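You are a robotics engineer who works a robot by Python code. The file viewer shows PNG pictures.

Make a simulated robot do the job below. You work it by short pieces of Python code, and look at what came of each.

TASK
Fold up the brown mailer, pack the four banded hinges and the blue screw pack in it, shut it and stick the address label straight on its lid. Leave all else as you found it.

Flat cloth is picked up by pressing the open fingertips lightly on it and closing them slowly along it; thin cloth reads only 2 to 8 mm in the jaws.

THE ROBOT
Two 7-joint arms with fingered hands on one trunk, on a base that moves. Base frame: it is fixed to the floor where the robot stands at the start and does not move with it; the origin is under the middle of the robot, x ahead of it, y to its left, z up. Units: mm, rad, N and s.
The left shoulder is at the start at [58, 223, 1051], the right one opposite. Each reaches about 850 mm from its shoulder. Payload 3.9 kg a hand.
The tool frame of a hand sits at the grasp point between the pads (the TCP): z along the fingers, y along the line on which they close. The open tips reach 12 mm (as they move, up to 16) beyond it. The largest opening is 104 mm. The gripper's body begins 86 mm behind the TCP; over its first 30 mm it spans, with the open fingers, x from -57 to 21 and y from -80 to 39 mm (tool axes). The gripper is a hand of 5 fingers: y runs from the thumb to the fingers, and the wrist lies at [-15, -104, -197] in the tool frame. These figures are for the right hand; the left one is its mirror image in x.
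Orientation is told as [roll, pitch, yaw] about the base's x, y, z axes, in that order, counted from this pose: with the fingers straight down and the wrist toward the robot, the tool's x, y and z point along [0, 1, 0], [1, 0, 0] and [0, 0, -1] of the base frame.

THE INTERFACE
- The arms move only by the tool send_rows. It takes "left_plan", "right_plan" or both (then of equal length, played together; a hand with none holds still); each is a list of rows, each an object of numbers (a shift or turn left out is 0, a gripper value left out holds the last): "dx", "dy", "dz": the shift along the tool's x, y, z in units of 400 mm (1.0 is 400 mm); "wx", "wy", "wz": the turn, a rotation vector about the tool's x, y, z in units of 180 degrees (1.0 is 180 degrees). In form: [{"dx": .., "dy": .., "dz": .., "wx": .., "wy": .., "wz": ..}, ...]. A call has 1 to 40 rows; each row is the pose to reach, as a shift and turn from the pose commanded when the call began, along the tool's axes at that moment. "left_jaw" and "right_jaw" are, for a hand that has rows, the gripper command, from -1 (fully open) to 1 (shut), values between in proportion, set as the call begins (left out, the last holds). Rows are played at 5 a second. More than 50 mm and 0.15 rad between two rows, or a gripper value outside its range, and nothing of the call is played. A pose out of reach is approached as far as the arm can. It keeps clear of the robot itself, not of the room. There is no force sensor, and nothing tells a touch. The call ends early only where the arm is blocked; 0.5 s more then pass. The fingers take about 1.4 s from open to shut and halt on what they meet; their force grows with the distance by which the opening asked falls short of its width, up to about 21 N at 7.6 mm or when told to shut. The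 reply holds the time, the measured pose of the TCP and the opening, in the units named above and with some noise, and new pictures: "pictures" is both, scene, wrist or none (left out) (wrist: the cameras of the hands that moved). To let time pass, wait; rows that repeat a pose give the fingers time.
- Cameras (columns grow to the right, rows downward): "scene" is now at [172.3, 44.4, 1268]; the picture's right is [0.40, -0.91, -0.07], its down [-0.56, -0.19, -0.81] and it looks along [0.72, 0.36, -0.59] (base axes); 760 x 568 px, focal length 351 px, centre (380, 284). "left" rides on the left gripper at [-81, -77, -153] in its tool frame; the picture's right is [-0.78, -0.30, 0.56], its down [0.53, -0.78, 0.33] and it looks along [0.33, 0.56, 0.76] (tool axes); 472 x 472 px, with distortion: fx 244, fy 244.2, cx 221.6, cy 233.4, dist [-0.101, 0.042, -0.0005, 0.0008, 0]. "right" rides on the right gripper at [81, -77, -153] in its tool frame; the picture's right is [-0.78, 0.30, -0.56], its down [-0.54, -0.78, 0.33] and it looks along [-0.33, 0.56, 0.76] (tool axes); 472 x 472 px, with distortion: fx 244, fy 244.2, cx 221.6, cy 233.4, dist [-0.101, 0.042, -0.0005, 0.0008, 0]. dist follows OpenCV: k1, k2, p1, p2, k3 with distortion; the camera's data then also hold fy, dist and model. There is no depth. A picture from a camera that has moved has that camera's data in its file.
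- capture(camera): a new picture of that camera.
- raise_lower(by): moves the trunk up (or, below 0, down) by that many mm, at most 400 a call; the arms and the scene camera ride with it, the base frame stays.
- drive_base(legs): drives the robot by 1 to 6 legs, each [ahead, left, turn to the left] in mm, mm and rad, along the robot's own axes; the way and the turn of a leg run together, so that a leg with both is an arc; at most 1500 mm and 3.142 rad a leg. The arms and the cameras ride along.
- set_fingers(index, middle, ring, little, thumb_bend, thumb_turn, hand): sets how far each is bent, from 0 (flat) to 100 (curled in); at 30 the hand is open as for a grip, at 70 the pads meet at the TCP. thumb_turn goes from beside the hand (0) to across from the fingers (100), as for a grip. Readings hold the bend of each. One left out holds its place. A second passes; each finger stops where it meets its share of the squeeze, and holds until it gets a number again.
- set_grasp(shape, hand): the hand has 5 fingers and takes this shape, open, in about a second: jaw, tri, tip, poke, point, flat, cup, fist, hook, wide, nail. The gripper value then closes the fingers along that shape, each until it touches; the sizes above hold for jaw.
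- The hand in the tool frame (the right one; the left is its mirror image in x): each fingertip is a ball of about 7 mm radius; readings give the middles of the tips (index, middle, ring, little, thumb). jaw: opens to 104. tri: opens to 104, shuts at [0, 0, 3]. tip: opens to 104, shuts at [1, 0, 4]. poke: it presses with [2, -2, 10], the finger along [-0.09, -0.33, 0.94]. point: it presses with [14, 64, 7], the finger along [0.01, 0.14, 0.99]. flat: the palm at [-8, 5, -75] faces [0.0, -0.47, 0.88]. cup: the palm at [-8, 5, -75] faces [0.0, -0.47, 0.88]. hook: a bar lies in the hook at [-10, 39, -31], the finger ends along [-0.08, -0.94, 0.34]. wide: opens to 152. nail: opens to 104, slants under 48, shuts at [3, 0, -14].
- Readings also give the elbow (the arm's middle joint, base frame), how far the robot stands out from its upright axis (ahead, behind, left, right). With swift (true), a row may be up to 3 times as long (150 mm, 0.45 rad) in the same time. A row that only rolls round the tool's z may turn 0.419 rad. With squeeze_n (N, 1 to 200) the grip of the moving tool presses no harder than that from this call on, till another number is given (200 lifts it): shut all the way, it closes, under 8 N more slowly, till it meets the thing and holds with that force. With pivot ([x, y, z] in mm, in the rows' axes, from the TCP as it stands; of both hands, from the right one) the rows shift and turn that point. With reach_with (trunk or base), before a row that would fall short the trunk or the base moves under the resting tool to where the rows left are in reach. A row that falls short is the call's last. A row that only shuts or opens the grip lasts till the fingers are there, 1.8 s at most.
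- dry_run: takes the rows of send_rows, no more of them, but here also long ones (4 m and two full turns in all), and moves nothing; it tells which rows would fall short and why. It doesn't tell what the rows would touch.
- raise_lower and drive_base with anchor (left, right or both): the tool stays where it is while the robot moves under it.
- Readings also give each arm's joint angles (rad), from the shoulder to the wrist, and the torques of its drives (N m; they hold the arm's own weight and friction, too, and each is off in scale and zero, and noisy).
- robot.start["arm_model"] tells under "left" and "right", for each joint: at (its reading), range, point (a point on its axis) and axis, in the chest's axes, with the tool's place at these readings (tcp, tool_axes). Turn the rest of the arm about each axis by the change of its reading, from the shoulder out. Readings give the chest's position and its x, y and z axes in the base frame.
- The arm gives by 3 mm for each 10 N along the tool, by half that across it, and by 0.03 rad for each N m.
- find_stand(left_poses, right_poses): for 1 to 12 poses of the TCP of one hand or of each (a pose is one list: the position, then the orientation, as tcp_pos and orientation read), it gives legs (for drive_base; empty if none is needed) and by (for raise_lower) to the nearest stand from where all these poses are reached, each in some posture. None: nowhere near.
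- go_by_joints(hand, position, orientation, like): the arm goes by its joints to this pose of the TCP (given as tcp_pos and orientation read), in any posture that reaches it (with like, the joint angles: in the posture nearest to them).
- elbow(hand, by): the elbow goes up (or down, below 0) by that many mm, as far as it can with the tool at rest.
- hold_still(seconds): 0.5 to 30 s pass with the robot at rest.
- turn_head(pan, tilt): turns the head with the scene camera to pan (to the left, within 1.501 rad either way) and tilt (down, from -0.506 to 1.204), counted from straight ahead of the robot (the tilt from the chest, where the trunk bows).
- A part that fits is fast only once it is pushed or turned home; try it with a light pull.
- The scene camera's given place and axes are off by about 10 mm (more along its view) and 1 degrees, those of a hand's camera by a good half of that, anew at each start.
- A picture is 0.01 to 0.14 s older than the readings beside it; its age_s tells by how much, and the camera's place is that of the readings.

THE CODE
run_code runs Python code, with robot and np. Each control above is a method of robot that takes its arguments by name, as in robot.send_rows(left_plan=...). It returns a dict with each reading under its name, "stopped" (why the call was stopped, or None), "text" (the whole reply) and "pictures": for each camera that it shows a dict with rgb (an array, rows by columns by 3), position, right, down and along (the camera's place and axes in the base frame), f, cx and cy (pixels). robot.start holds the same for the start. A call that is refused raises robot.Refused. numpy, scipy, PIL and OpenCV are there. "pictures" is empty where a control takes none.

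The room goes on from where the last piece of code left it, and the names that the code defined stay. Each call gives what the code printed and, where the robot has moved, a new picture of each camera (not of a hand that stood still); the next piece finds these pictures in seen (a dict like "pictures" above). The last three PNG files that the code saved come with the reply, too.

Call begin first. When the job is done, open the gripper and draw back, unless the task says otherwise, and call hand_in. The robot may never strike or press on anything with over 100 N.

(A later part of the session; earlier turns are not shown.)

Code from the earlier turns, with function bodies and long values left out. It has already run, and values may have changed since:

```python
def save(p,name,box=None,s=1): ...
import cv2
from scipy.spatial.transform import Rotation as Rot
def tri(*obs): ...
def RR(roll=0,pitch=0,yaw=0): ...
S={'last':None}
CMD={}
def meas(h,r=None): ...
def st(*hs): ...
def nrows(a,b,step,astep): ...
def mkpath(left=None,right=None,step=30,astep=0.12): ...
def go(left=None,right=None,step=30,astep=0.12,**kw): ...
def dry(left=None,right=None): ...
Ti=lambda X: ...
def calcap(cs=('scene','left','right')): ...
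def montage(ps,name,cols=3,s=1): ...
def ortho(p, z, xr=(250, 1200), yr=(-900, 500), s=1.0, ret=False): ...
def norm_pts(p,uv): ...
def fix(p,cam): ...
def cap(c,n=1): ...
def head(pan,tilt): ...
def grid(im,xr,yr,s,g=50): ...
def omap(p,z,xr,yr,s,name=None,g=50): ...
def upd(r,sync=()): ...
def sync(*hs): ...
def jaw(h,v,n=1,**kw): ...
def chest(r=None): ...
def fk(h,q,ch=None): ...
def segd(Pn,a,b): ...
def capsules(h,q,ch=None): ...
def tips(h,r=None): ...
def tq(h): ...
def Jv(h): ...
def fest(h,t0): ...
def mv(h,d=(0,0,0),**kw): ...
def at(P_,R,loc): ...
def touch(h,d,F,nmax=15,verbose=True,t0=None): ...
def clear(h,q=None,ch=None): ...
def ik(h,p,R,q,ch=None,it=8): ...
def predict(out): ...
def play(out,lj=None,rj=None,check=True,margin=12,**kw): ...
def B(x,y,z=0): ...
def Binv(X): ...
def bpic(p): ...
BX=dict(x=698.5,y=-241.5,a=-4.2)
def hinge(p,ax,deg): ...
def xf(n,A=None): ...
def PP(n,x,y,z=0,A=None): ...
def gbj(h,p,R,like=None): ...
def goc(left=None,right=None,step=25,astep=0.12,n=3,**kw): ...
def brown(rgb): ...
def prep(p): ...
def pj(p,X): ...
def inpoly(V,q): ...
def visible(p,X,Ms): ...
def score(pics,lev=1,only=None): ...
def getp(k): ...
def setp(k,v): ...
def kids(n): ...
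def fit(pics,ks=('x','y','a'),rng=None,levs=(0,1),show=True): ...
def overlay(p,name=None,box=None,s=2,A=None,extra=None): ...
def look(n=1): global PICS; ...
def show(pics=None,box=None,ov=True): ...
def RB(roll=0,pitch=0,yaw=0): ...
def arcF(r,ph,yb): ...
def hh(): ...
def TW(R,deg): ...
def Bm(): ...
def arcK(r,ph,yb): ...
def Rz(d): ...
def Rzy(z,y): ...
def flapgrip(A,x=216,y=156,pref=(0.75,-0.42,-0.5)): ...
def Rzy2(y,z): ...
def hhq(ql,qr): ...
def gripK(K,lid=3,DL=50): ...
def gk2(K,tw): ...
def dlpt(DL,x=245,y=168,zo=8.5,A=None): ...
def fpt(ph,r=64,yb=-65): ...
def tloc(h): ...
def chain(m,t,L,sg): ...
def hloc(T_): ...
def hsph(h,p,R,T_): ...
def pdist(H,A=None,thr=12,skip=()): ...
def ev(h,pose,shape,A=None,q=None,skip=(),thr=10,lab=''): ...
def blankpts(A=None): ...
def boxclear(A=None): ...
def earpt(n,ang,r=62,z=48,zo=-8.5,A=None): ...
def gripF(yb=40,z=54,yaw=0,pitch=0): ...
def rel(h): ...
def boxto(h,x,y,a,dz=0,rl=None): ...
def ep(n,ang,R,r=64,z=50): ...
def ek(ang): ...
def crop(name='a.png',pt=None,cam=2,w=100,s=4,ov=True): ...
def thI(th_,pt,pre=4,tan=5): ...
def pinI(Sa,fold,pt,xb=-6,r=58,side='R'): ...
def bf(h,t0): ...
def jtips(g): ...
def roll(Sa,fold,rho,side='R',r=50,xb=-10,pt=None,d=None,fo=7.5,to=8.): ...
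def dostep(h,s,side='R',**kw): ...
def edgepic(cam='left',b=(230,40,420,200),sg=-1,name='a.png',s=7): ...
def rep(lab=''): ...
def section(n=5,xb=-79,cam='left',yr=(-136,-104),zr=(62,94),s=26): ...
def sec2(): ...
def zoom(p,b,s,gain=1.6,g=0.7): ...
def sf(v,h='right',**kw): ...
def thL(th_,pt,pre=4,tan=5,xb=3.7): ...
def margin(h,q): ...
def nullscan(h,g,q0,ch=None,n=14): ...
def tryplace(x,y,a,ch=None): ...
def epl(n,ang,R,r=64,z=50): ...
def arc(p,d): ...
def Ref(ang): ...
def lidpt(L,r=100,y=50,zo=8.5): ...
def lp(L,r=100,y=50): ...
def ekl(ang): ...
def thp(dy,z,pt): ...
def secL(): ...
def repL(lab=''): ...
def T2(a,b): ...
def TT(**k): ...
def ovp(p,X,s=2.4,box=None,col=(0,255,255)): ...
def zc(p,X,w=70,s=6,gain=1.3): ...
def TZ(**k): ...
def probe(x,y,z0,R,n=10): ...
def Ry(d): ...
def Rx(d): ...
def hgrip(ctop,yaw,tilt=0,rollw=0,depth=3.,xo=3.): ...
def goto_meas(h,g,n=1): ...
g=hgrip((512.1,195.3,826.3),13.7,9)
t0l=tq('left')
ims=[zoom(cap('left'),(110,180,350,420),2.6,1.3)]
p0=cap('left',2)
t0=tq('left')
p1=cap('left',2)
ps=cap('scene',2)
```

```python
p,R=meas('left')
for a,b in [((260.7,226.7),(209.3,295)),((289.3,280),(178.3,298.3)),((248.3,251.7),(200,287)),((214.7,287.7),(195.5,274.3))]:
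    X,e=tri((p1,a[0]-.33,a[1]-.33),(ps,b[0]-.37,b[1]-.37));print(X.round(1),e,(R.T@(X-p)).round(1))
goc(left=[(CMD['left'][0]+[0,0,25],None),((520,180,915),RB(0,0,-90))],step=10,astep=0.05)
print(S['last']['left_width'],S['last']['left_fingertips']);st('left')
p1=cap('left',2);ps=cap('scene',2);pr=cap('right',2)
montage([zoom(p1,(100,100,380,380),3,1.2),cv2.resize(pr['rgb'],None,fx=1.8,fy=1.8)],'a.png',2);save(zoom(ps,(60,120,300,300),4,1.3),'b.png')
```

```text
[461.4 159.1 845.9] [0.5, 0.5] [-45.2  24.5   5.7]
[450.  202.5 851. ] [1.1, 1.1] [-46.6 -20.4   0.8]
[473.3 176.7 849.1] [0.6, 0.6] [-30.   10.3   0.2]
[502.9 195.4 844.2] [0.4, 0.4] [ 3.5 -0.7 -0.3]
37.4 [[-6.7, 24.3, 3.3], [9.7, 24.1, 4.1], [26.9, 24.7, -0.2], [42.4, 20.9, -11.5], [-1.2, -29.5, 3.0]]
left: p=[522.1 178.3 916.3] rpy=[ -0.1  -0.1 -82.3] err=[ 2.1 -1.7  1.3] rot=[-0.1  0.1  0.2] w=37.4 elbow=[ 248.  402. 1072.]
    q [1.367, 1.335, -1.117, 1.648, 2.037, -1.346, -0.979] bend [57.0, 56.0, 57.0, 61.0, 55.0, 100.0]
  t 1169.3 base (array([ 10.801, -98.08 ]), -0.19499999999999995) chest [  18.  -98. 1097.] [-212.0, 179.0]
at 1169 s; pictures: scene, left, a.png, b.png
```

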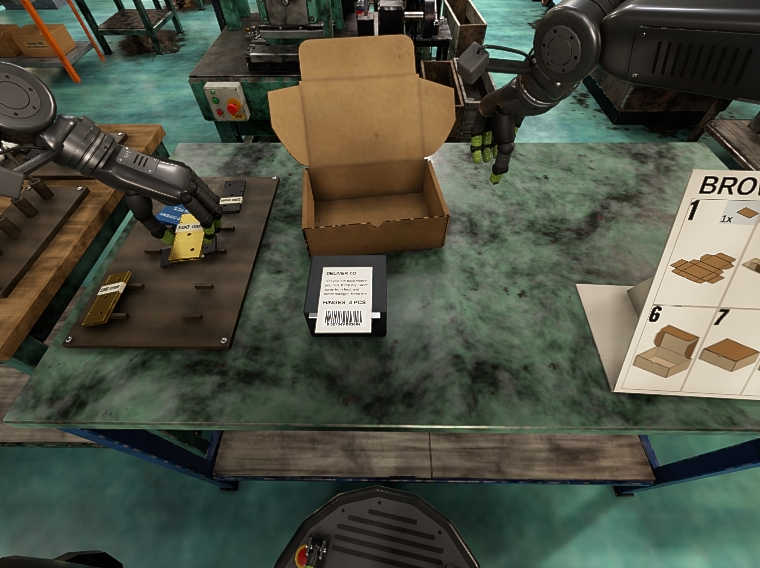

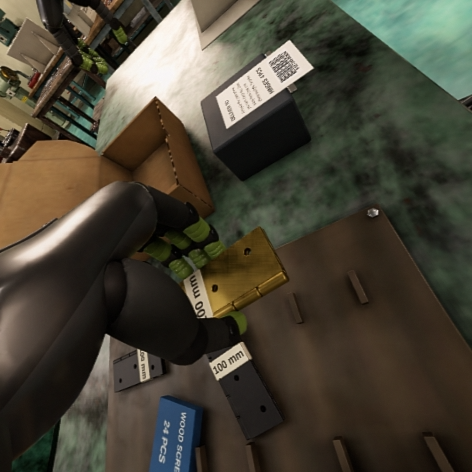

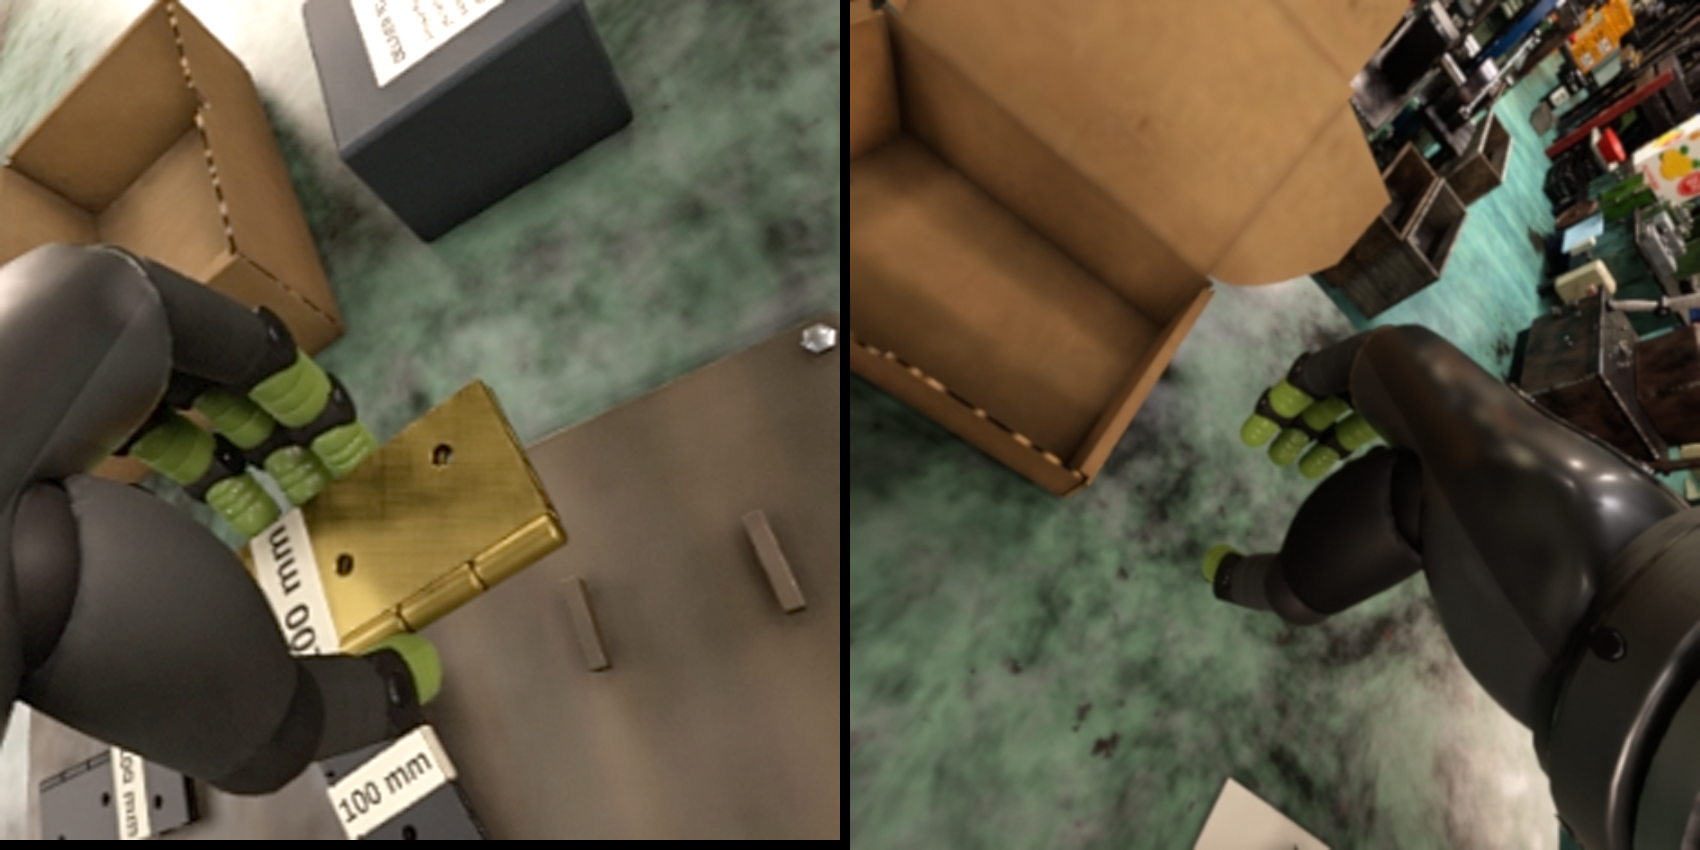

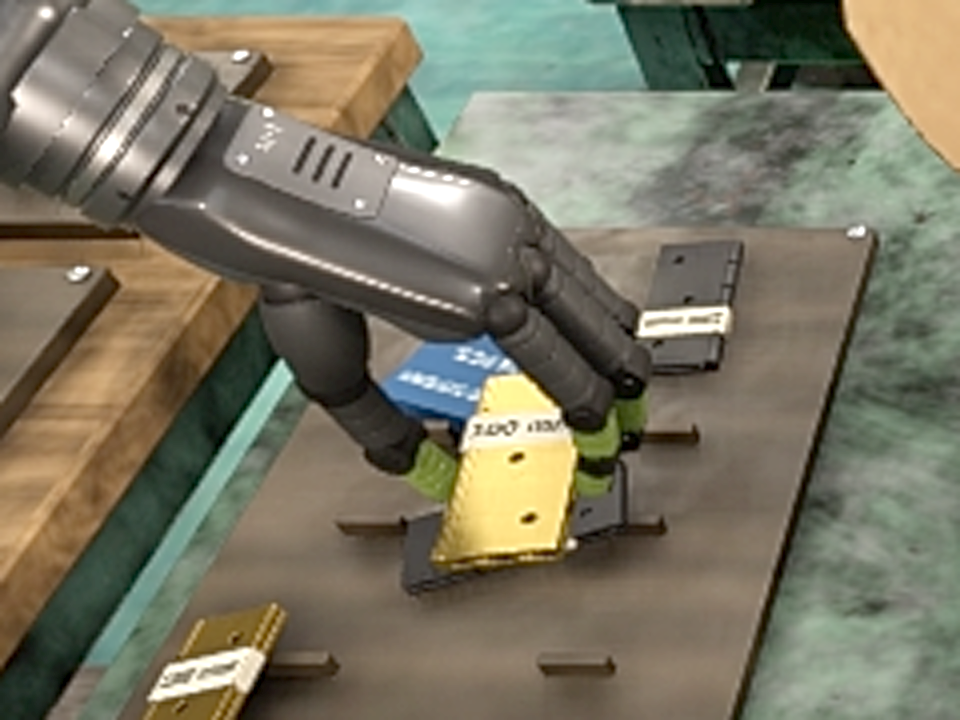

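```python
for yb in (58,50,40,0,-54):
  for rollw in (0,8):
    R=Rz(BX['a'])@Rx(rollw)@RR(0,0,-90)
    for gq in (0.27,-0.05):
        ev('left',(B(5,yb,15),R),jtips(gq),lab=f'{yb} {rollw} {gq}',thr=25)
```

```text
58 0 0.27 left [667. -35. 813.] e0.001 [ 1.4  0.6 -1.2  1.   1.8 -1.2 -1. ] [451  76  57] {'base': (2, 11), 'eFL': (16, 4), 'eKL': (16, 4), 'SL': (16, 4), 'TL': (12, 4), 'IL': (10, 4), 'table': (4, 11)}
58 0 -0.05 left [667. -35. 813.] e0.001 [ 1.4  0.6 -1.2  1.   1.8 -1.2 -1. ] [451  76  57] {'base': (2, 11), 'eFL': (12, 4), 'eKL': (13, 4), 'SL': (13, 4), 'TL': (9, 4), 'IL': (7, 4), 'table': (4, 11)}
58 8 0.27 left [667. -35. 813.] e0.000 [ 1.4  0.5 -1.3  0.9  1.7 -1.3 -0.9] [442  82  57] {'base': (-2, 11), 'eFL': (23, 4), 'eKL': (23, 4), 'SL': (24, 4), 'TL': (19, 4), 'IL': (18, 4), 'table': (0, 11)}
58 8 -0.05 left [667. -35. 813.] e0.000 [ 1.4  0.5 -1.3  0.9  1.7 -1.3 -0.9] [442  82  57] {'base': (-3, 11), 'eFL': (19, 4), 'eKL': (18, 4), 'SL': (19, 4), 'TL': (16, 4), 'IL': (13, 4), 'table': (-1, 11)}
50 0 0.27 left [668. -43. 813.] e0.001 [ 1.4  0.5 -1.2  0.9  1.8 -1.2 -1. ] [445  75  58] {'base': (2, 11), 'eFL': (24, 4), 'eKL': (24, 4), 'SL': (24, 4), 'TL': (20, 4), 'IL': (18, 4), 'table': (4, 11)}
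50 0 -0.05 left [668. -43. 813.] e0.001 [ 1.4  0.5 -1.2  0.9  1.8 -1.2 -1. ] [445  75  58] {'base': (2, 11), 'eFL': (20, 4), 'eKL': (20, 4), 'SL': (21, 4), 'TL': (17, 4), 'IL': (15, 4), 'table': (4, 11)}
50 8 0.27 left [668. -43. 813.] e0.000 [ 1.4  0.5 -1.3  0.9  1.7 -1.3 -0.9] [436  82  57] {'base': (-2, 11), 'table': (0, 11)}
50 8 -0.05 left [668. -43. 813.] e0.000 [ 1.4  0.5 -1.3  0.9  1.7 -1.3 -0.9] [436  82  57] {'base': (-3, 11), 'TL': (23, 4), 'IL': (21, 4), 'table': (-1, 11)}
40 0 0.27 left [669. -53. 813.] e0.002 [ 1.4  0.5 -1.2  0.9  1.8 -1.2 -1. ] [437  74  57] {'base': (2, 11), 'table': (4, 11)}
40 0 -0.05 left [669. -53. 813.] e0.002 [ 1.4  0.5 -1.2  0.9  1.8 -1.2 -1. ] [437  74  57] {'base': (2, 11), 'IL': (25, 4), 'table': (4, 11)}
40 8 0.27 left [669. -53. 813.] e0.000 [ 1.4  0.4 -1.3  0.9  1.7 -1.3 -0.9] [429  83  57] {'base': (-2, 11), 'table': (0, 11)}
40 8 -0.05 left [669. -53. 813.] e0.000 [ 1.4  0.4 -1.3  0.9  1.7 -1.3 -0.9] [429  83  57] {'base': (-3, 11), 'table': (-1, 11)}
0 0 0.27 left [674. -92. 813.] e0.000 [ 1.4  0.4 -1.2  0.8  1.8 -1.2 -1. ] [408  77  58] {'base': (2, 11), 'table': (4, 11)}
0 0 -0.05 left [674. -92. 813.] e0.000 [ 1.4  0.4 -1.2  0.8  1.8 -1.2 -1. ] [408  77  58] {'base': (2, 11), 'table': (4, 11)}
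0 8 0.27 left [674. -92. 813.] e0.001 [ 1.5  0.3 -1.3  0.8  1.7 -1.2 -0.9] [395  86  57] {'base': (-2, 11), 'table': (0, 11)}
0 8 -0.05 left [674. -92. 813.] e0.001 [ 1.5  0.3 -1.3  0.8  1.7 -1.2 -0.9] [395  86  57] {'base': (-3, 11), 'table': (-1, 11)}
-54 0 0.27 left [ 681. -146.  813.] e0.000 [ 1.5  0.2 -1.2  0.6  1.7 -1.2 -1. ] [369  81  57] {'base': (2, 11), 'eFR': (14, 0), 'eKR': (11, 1), 'SR': (13, 1), 'TR': (19, 3), 'IR': (7, 1), 'table': (4, 11)}
-54 0 -0.05 left [ 681. -146.  813.] e0.000 [ 1.5  0.2 -1.2  0.6  1.7 -1.2 -1. ] [369  81  57] {'base': (2, 11), 'eFR': (11, 0), 'eKR': (8, 1), 'SR': (10, 1), 'TR': (14, 3), 'IR': (4, 1), 'table': (4, 11)}
-54 8 0.27 left [ 681. -146.  813.] e0.002 [ 1.5  0.1 -1.3  0.5  1.7 -1.2 -1. ] [347  90  57] {'base': (-2, 11), 'eFR': (10, 0), 'eKR': (7, 2), 'SR': (9, 2), 'TR': (16, 1), 'IR': (3, 2), 'table': (0, 11)}
-54 8 -0.05 left [ 681. -146.  813.] e0.002 [ 1.5  0.1 -1.3  0.5  1.7 -1.2 -1. ] [347  90  57] {'base': (-3, 11), 'eFR': (6, 0), 'eKR': (3, 2), 'SR': (5, 2), 'TR': (13, 3), 'IR': (-1, 2), 'table': (-1, 11)}
at 1169 s; pictures: none, as the robot has not moved
```

```python
R=RB(0,0,-90)
goc(left=[((600,130,925),R),(B(2,70,125),R),(B(2,52,110),R),(B(2,52,45),R)],step=15,astep=0.05)
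print(S['last']['left_width']);st('left');print(Binv(meas('left')[0]))
look(2);show()
```

```text
36.8
left: p=[665.8 -40.6 843.6] rpy=[ -0.3  -0.2 -82.4] err=[1.2 0.5 0.2] rot=[-0.3  0.3  0.1] w=36.8 elbow=[ 400.  217. 1033.]
    q [1.461, 0.569, -1.258, 1.005, 1.813, -1.208, -0.929] bend [56.0, 56.0, 57.0, 61.0, 55.0, 100.0]
  t 1179.3 base (array([ 10.801, -98.08 ]), -0.19499999999999995) chest [  20. -100. 1095.] [-212.0, 179.0]
[ 3.28  52.293 45.156]
at 1179 s; pictures: scene, left, a.png, b.png
```

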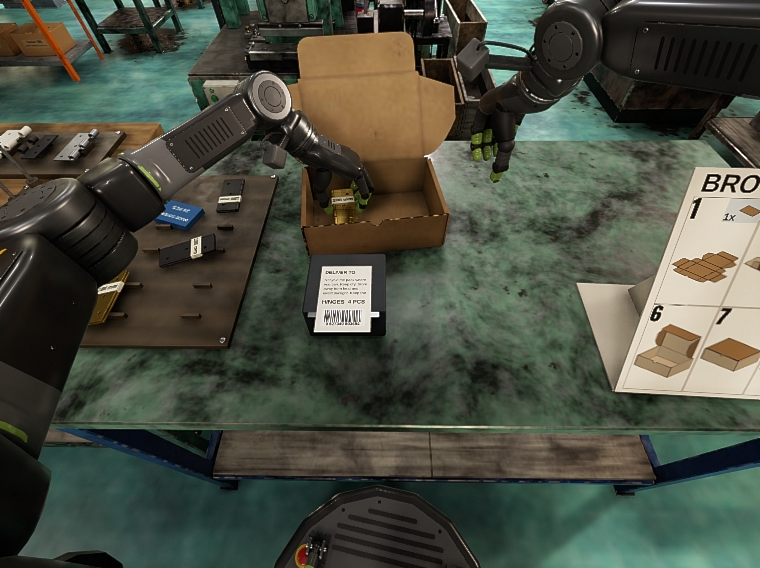

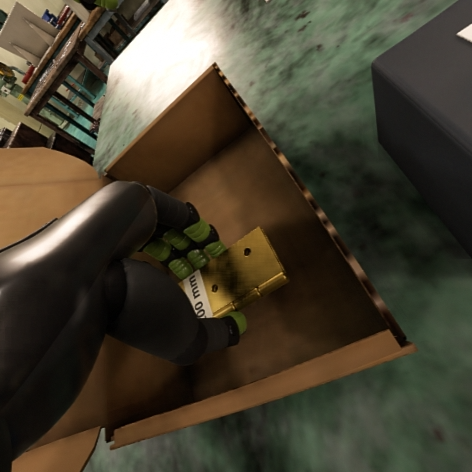

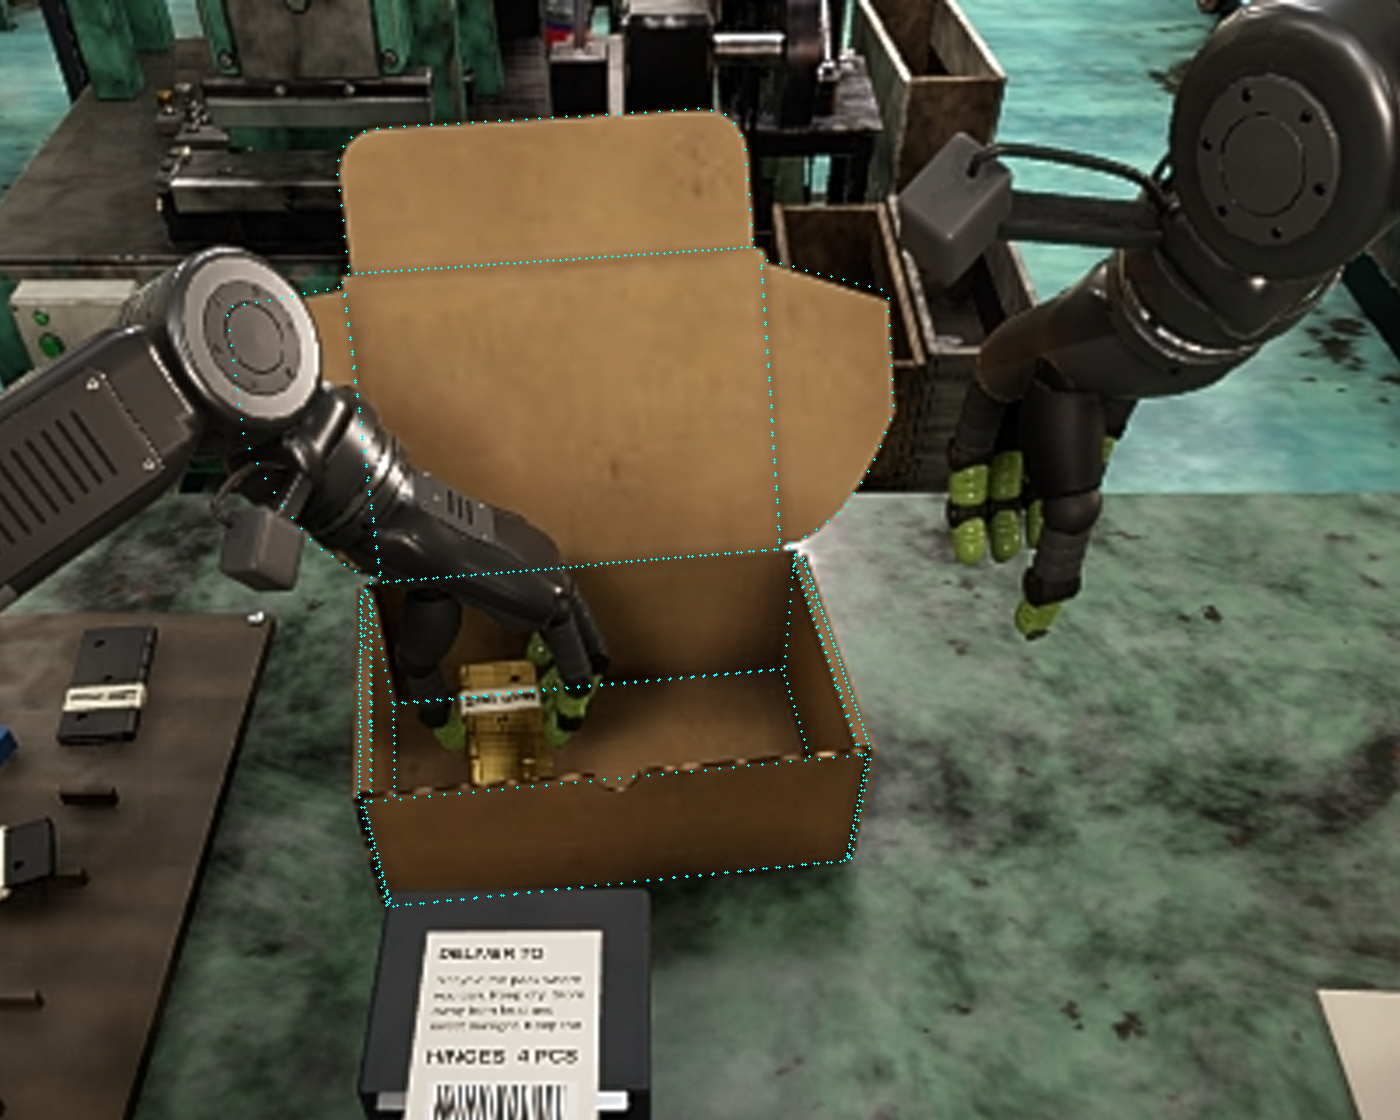

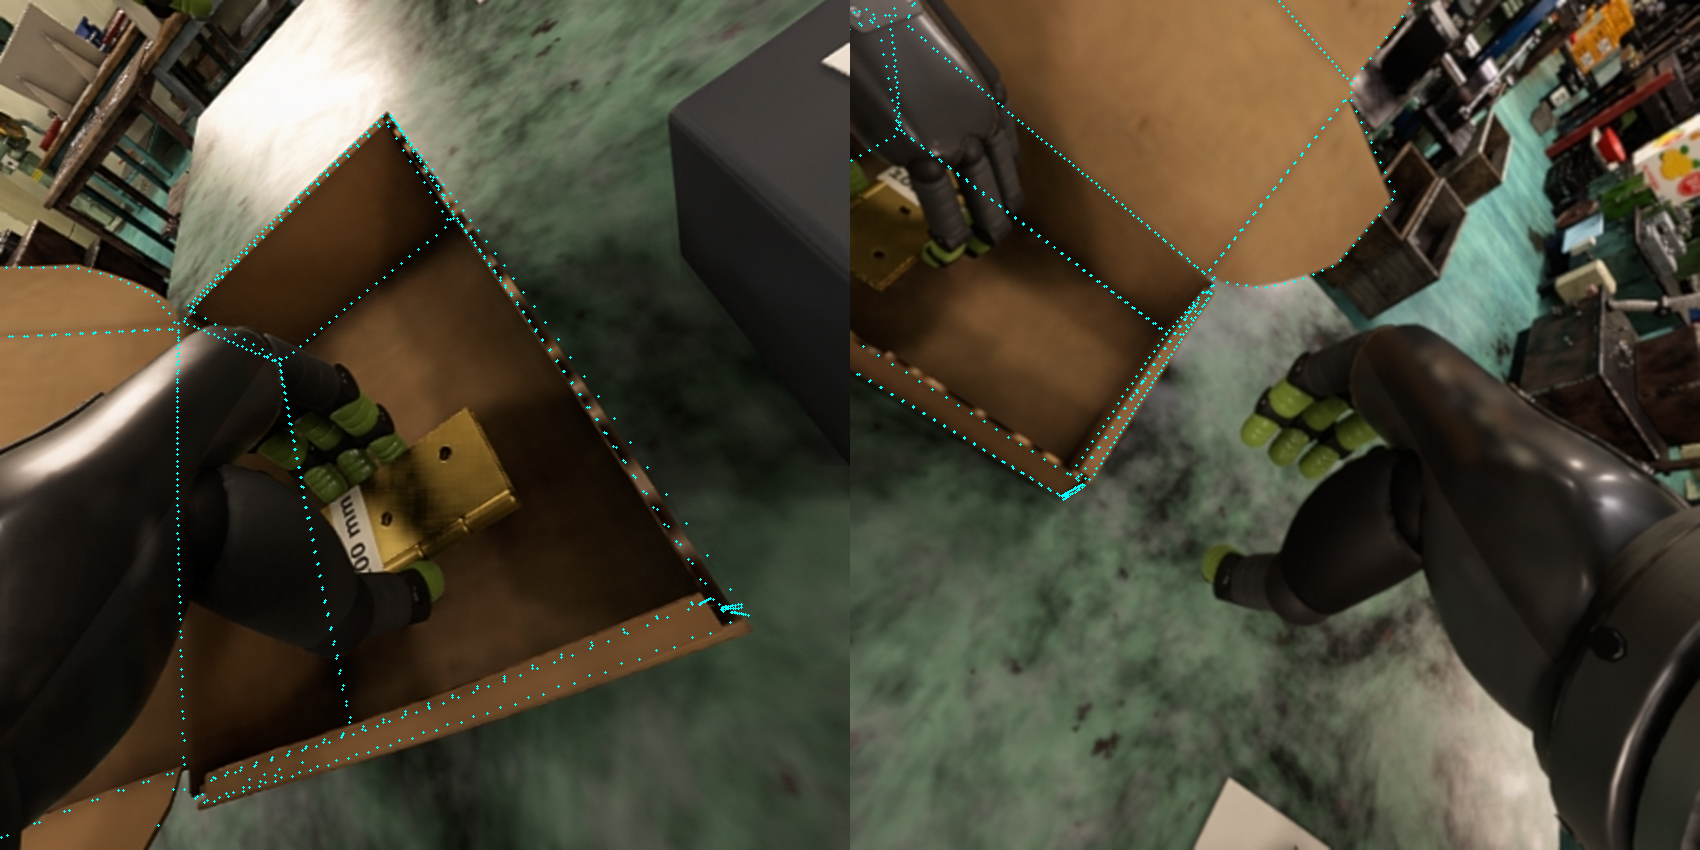

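```python
go(left=(B(5,53,21),R),step=8)
t=touch('left',(0,0,-1.5),2.0,7)
print(Binv(meas('left')[0]))
```

```text
[667.417 -39.632 817.944] [813.5 814.  818.2 829.4 815.2] [ 0.2 -0.5  0.1]
  [667.417 -39.632 816.444] [811.3 811.8 815.9 827.2 813. ] [-0.  -0.6  0.8]
  [667.417 -39.632 814.944] [811.4 812.  816.1 827.4 812.5] [-0.4 -0.2  1.7]
  [667.417 -39.632 813.444] [811.2 811.7 815.8 827.  812.4] [-0.7  0.1  4.8]
[ 5.571 51.728 17.256]
at 1182 s; pictures: scene, left
```

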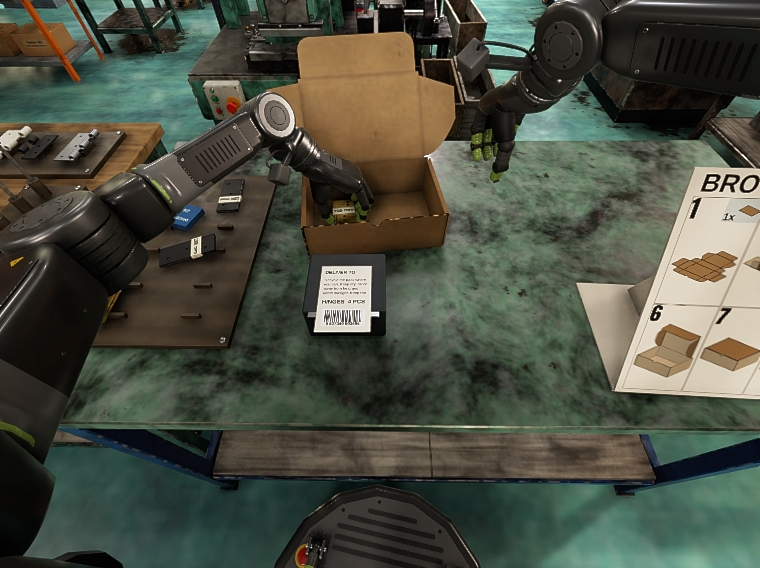

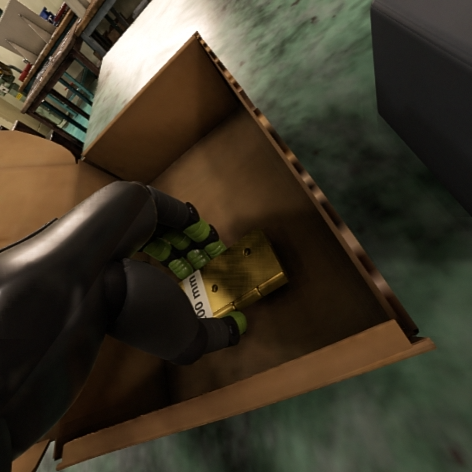

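```python
mv('left',(0,0,2.5),check=False)
print(jaw('left',-0.08,3))
go(left=(B(5,52,50),R),step=10)
p1=cap('left',2)
goc(left=[(B(0,55,125),R),((600,130,935),R),((540,200,930),R)],step=25)
save(zoom(p1,(60,60,420,420),2.5,1.5),'a.png');print(S['last']['left_width'])
```

```text
55.8
55.5
at 1193 s; pictures: scene, left, a.png
```

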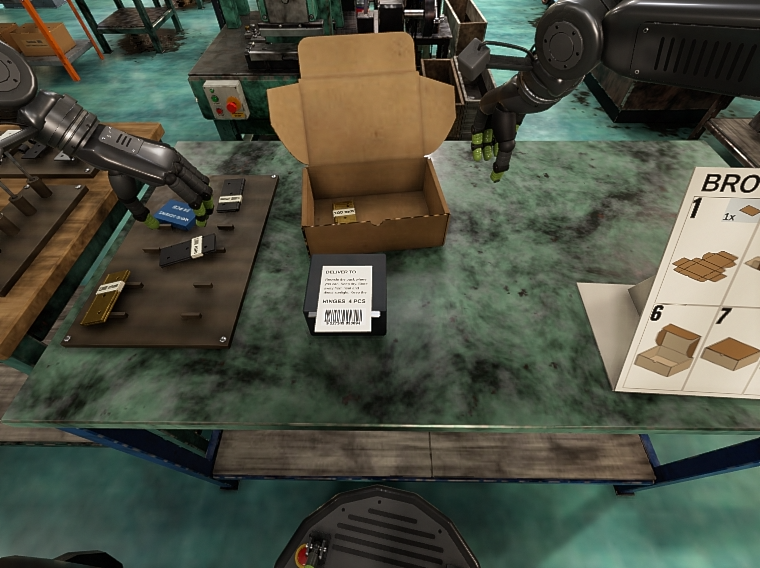

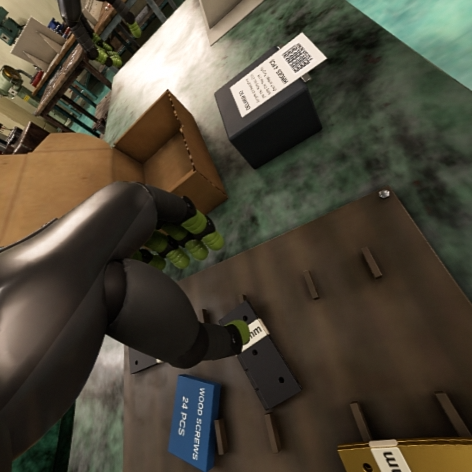

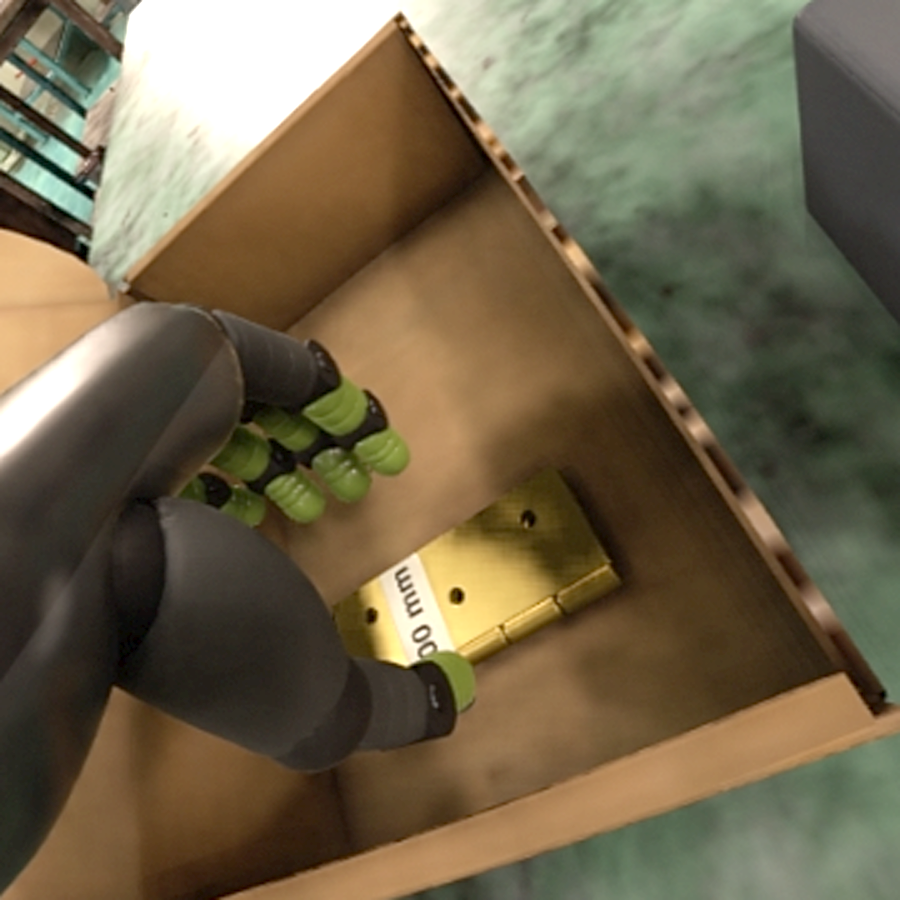

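```python
pa=cap('left',3);ps=cap('scene',3)
g=hgrip((575,241,826),107,0)
q=ev('left',(g[0]+[0,0,60],g[1]),jtips(-0.1));q=ev('left',g,jtips(-0.1),q=q)
dry(left=[(g[0]+[0,0,70],g[1]),g])
```

```text
left [576. 238. 887.] e0.000 [ 1.4  1.4 -1.2  1.9  1.  -1.3  1.1] [553 180 100] {}
 left [576. 238. 827.] e0.000 [ 1.3  1.4 -1.3  1.9  0.8 -1.2  1.2] [555 140  40] {}
every row is in reach
left fingertips at the last pose, as now bent (base frame): [[285.0, 592.0, 823.0], [270.0, 601.0, 823.0], [255.0, 609.0, 827.0], [244.0, 618.0, 839.0], [244.0, 534.0, 824.0]]
at 1193 s; pictures: scene
```

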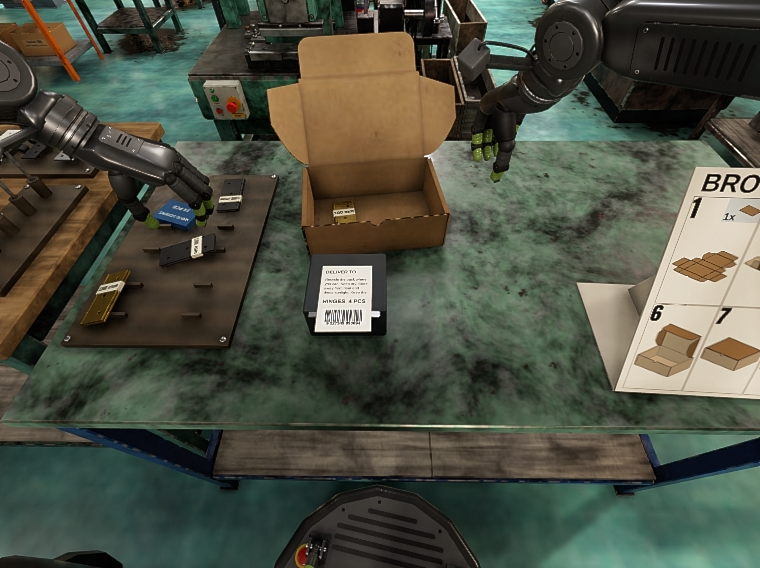

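```python
goc(left=[((545,215,880),RR(0,0,-70))],step=25);pa=cap('left',3)
goc(left=[(g[0]+[0,0,45],g[1])],step=25);pb=cap('left',3);ps=cap('scene',3)
c=(575,241,824)
montage([zc(pa,c,80,5,2.0),zc(pb,c,80,5,2.0)],'a.png',2);save(zc(ps,c,45,9,2.0),'b.png')
```

```text
origin (np.int64(144), np.int64(246)) scale 5
origin (np.int64(165), np.int64(214)) scale 5
origin (np.int64(142), np.int64(205)) scale 9
at 1199 s; pictures: scene, left, a.png, b.png
```

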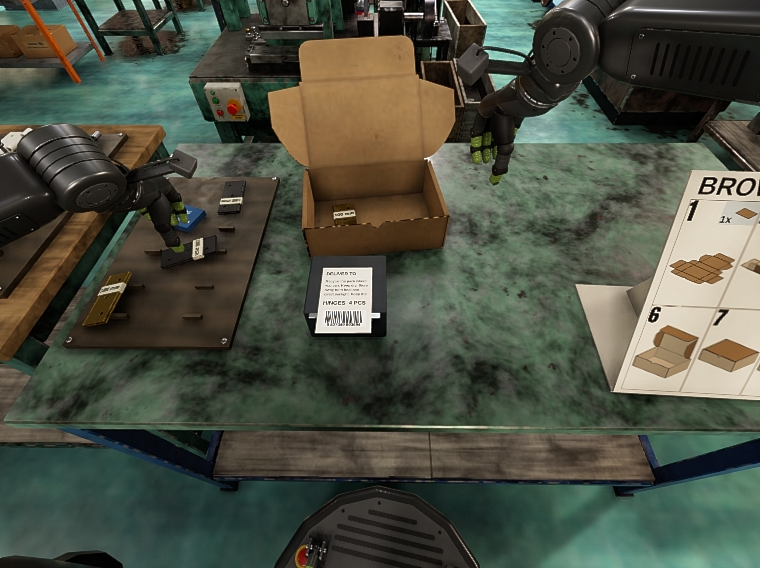

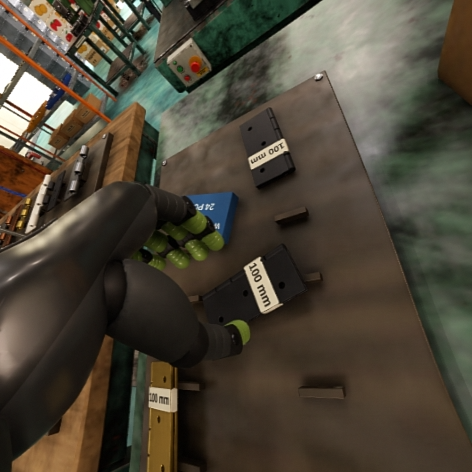

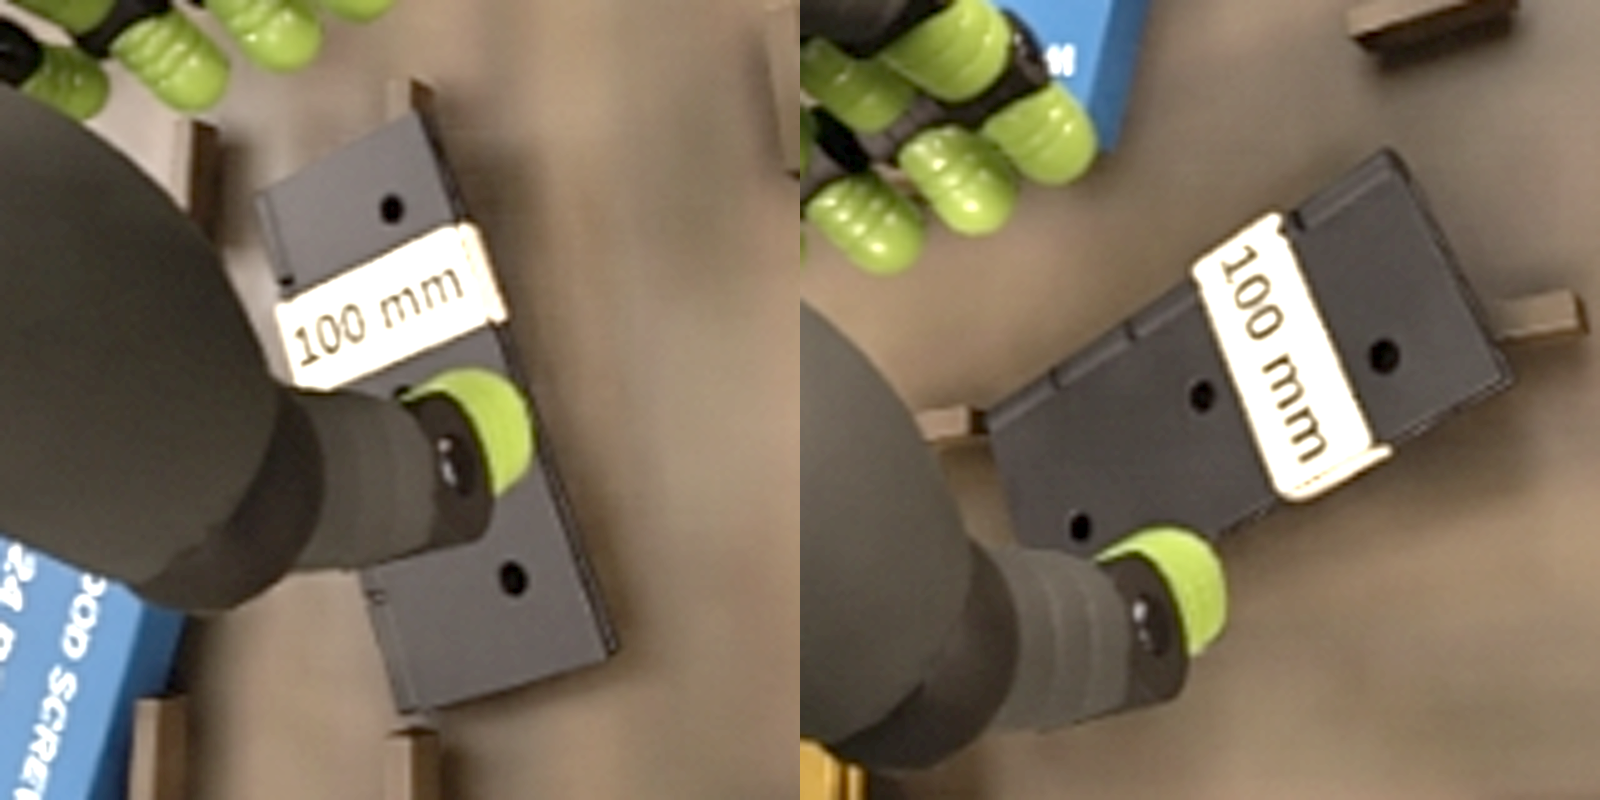

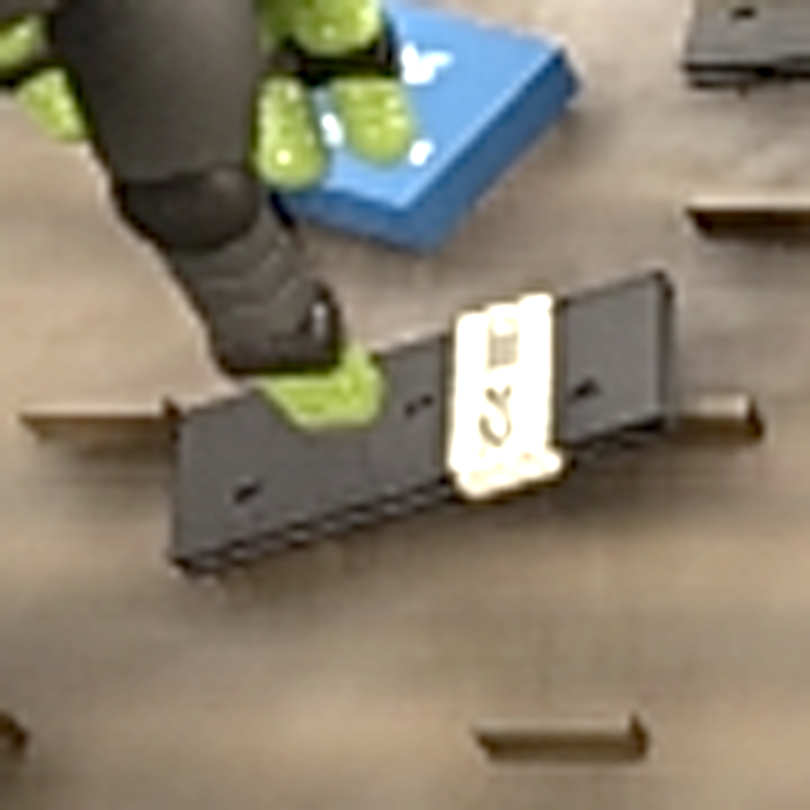

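```python
def U(p,o,s,u,v): return (p,o[0]+(u+.5)/s-.5,o[1]+(v+.5)/s-.5)
A_=lambda u,v:U(pa,(144,246),5,u,v);B_=lambda u,v:U(pb,(165,214),5,u-800,v);C_=lambda u,v:U(ps,(142,205),9,u,v)
pts={'h1':[(392,209),(1383,356),(585,388)],'h2':[(405,395),(1202,396),(418,404)],'h3':[(513,579),(1079,527),(246,492)],'c_nr':[(413,112),(1506,377),(666,418)],'c_fr':[(258,196),(1388,150),(662,274)],'c_fl':[(405,710),(985,418),(180,410)]}
for k,(a,b,c) in pts.items():
    X,e=tri(A_(*a),B_(*b));X2,e2=tri(A_(*a),B_(*b),C_(*c));print(k,X.round(1),e,X2.round(1),e2)
print(tri(A_(607,655),C_(175,560)))
```

```text
h1 [576.2 205.8 827.3] [1.0, 1.0] [576.3 205.6 828.4] [1.5, 0.7, 1.0]
h2 [575.5 239.9 824.6] [1.3, 1.3] [575.3 239.8 825.6] [1.5, 1.1, 0.5]
h3 [557.1 270.5 819.3] [1.1, 1.1] [556.8 270.4 820.2] [1.3, 1.0, 0.5]
c_nr [570.  187.5 828.1] [0.3, 0.3] [570.1 187.4 827.9] [0.3, 0.3, 0.1]
c_fr [609.8 199.5 827.4] [1.2, 1.2] [609.6 199.5 827.9] [1.4, 1.1, 0.3]
c_fl [580.3 292.8 817.8] [1.3, 1.3] [579.9 292.7 818.9] [1.6, 1.2, 0.7]
(array([540.611, 280.433, 818.024]), [0.8, 0.8])
at 1199 s; pictures: none, as the robot has not moved
```

```python
g=hgrip((575.1,240,824.3),107.6,5.6,depth=2.5)
goc(left=[(g[0]+[0,0,20],g[1])],step=12);t0=tq('left')
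goto_meas('left',(g[0]+[0,0,4],g[1]));print(tips('left').round(1),fest('left',t0).round(1))
e=CMD['left'][0]-meas('left')[0];go(left=(g[0]+e,None),step=4);print(tips('left').round(1),fest('left',t0).round(1))
p0=cap('left',2)
print(jaw('left',1,2,squeeze_n=6),S['last']['left_fingertips'],fest('left',t0).round(1))
p1=cap('left',2);montage([zoom(p0,(100,100,380,380),3,1.6),zoom(p1,(100,100,380,380),3,1.6)],'a.png',2)
```

```text
[[611.1 240.9 826.5]
 [606.  257.3 824.9]
 [600.1 273.2 826.9]
 [597.8 289.  837.9]
 [541.5 225.4 827.4]] [ 1.2 -0.4 -1.3]
[[611.8 241.7 822.4]
 [606.7 258.1 820.8]
 [600.9 274.  822.8]
 [598.5 289.8 833.8]
 [542.3 226.2 823.3]] [ 1.8 -0.3 -2.2]
39.7 [[-5.3, 25.3, 4.1], [10.7, 25.3, 4.0], [28.4, 25.2, -0.7], [41.2, 22.2, -12.4], [-0.5, -29.1, 3.4]] [ 0.7 -0.8 -1.9]
at 1205 s; pictures: scene, left, a.png
```

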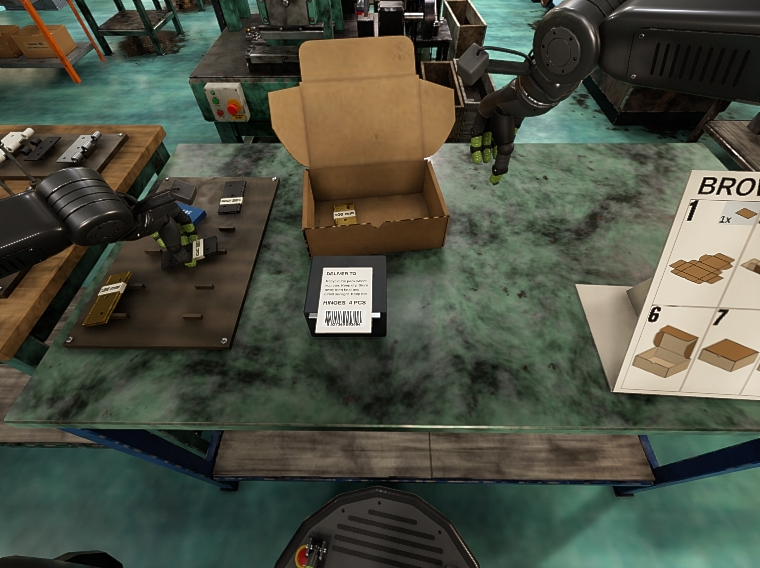

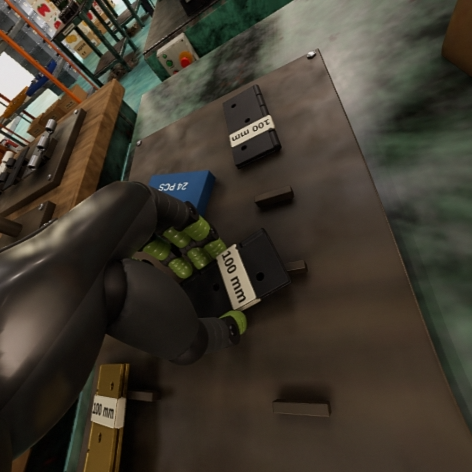

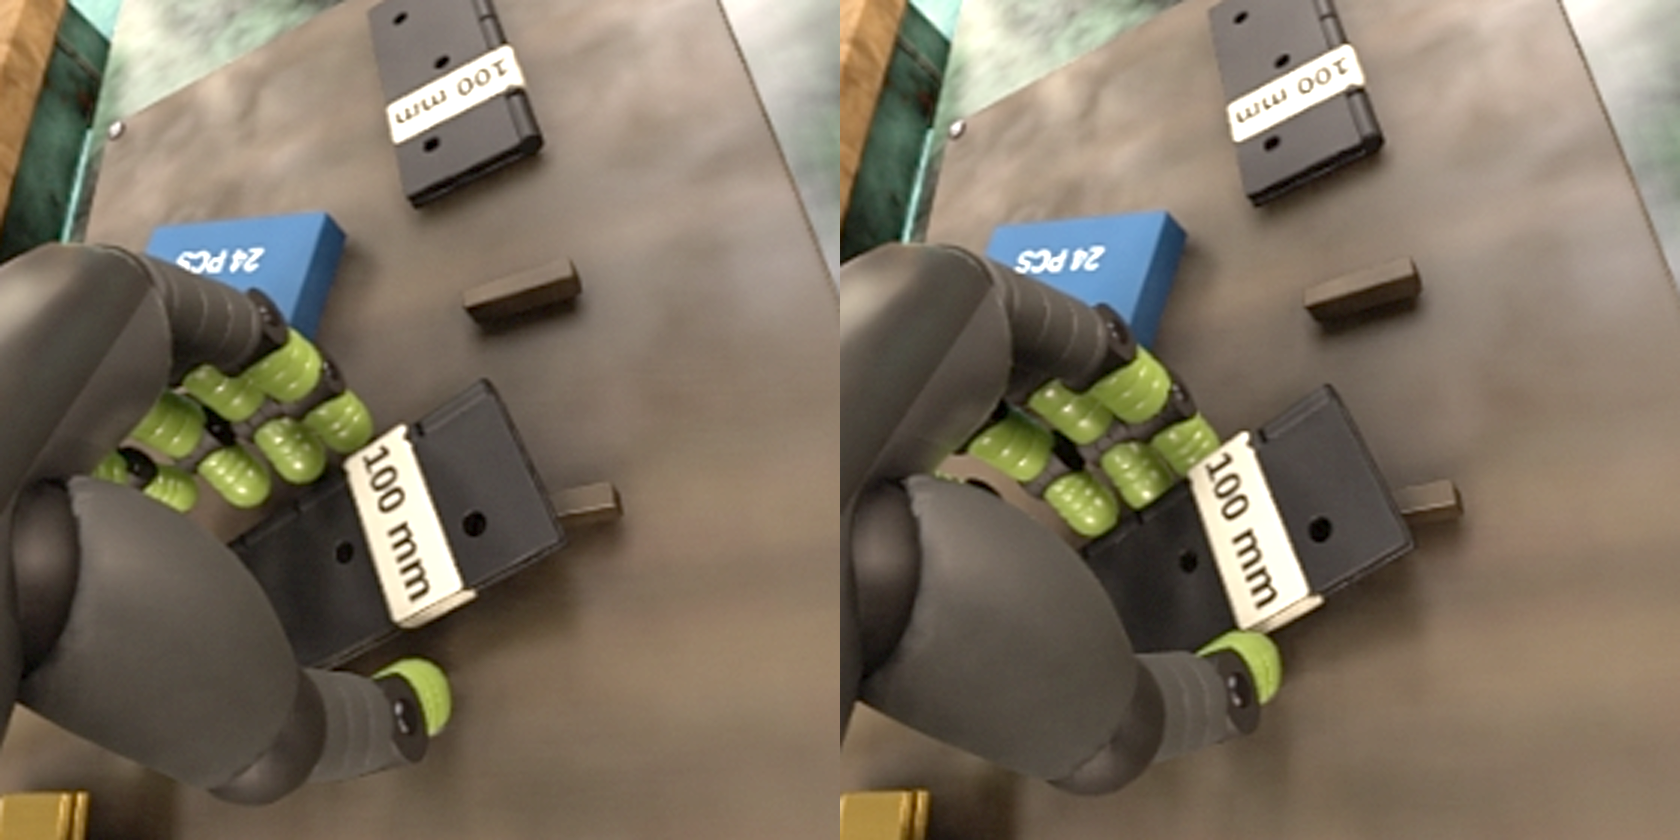

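```python
print(jaw('left',1,2,squeeze_n=11));t0=tq('left')
mv('left',(0,0,6),step=3);print(S['last']['left_width'],fest('left',t0).round(1))
mv('left',(0,0,14),step=5);print(S['last']['left_width'],fest('left',t0).round(1))
p2=cap('left',2);montage([zoom(p1,(100,100,380,380),3,1.6),zoom(p2,(100,100,380,380),3,1.6)],'a.png',2)
```

```text
37.8
37.2 [-0.1 -0.  -1.9]
37.2 [-0.2 -0.  -1.5]
at 1207 s; pictures: scene, left, a.png
```

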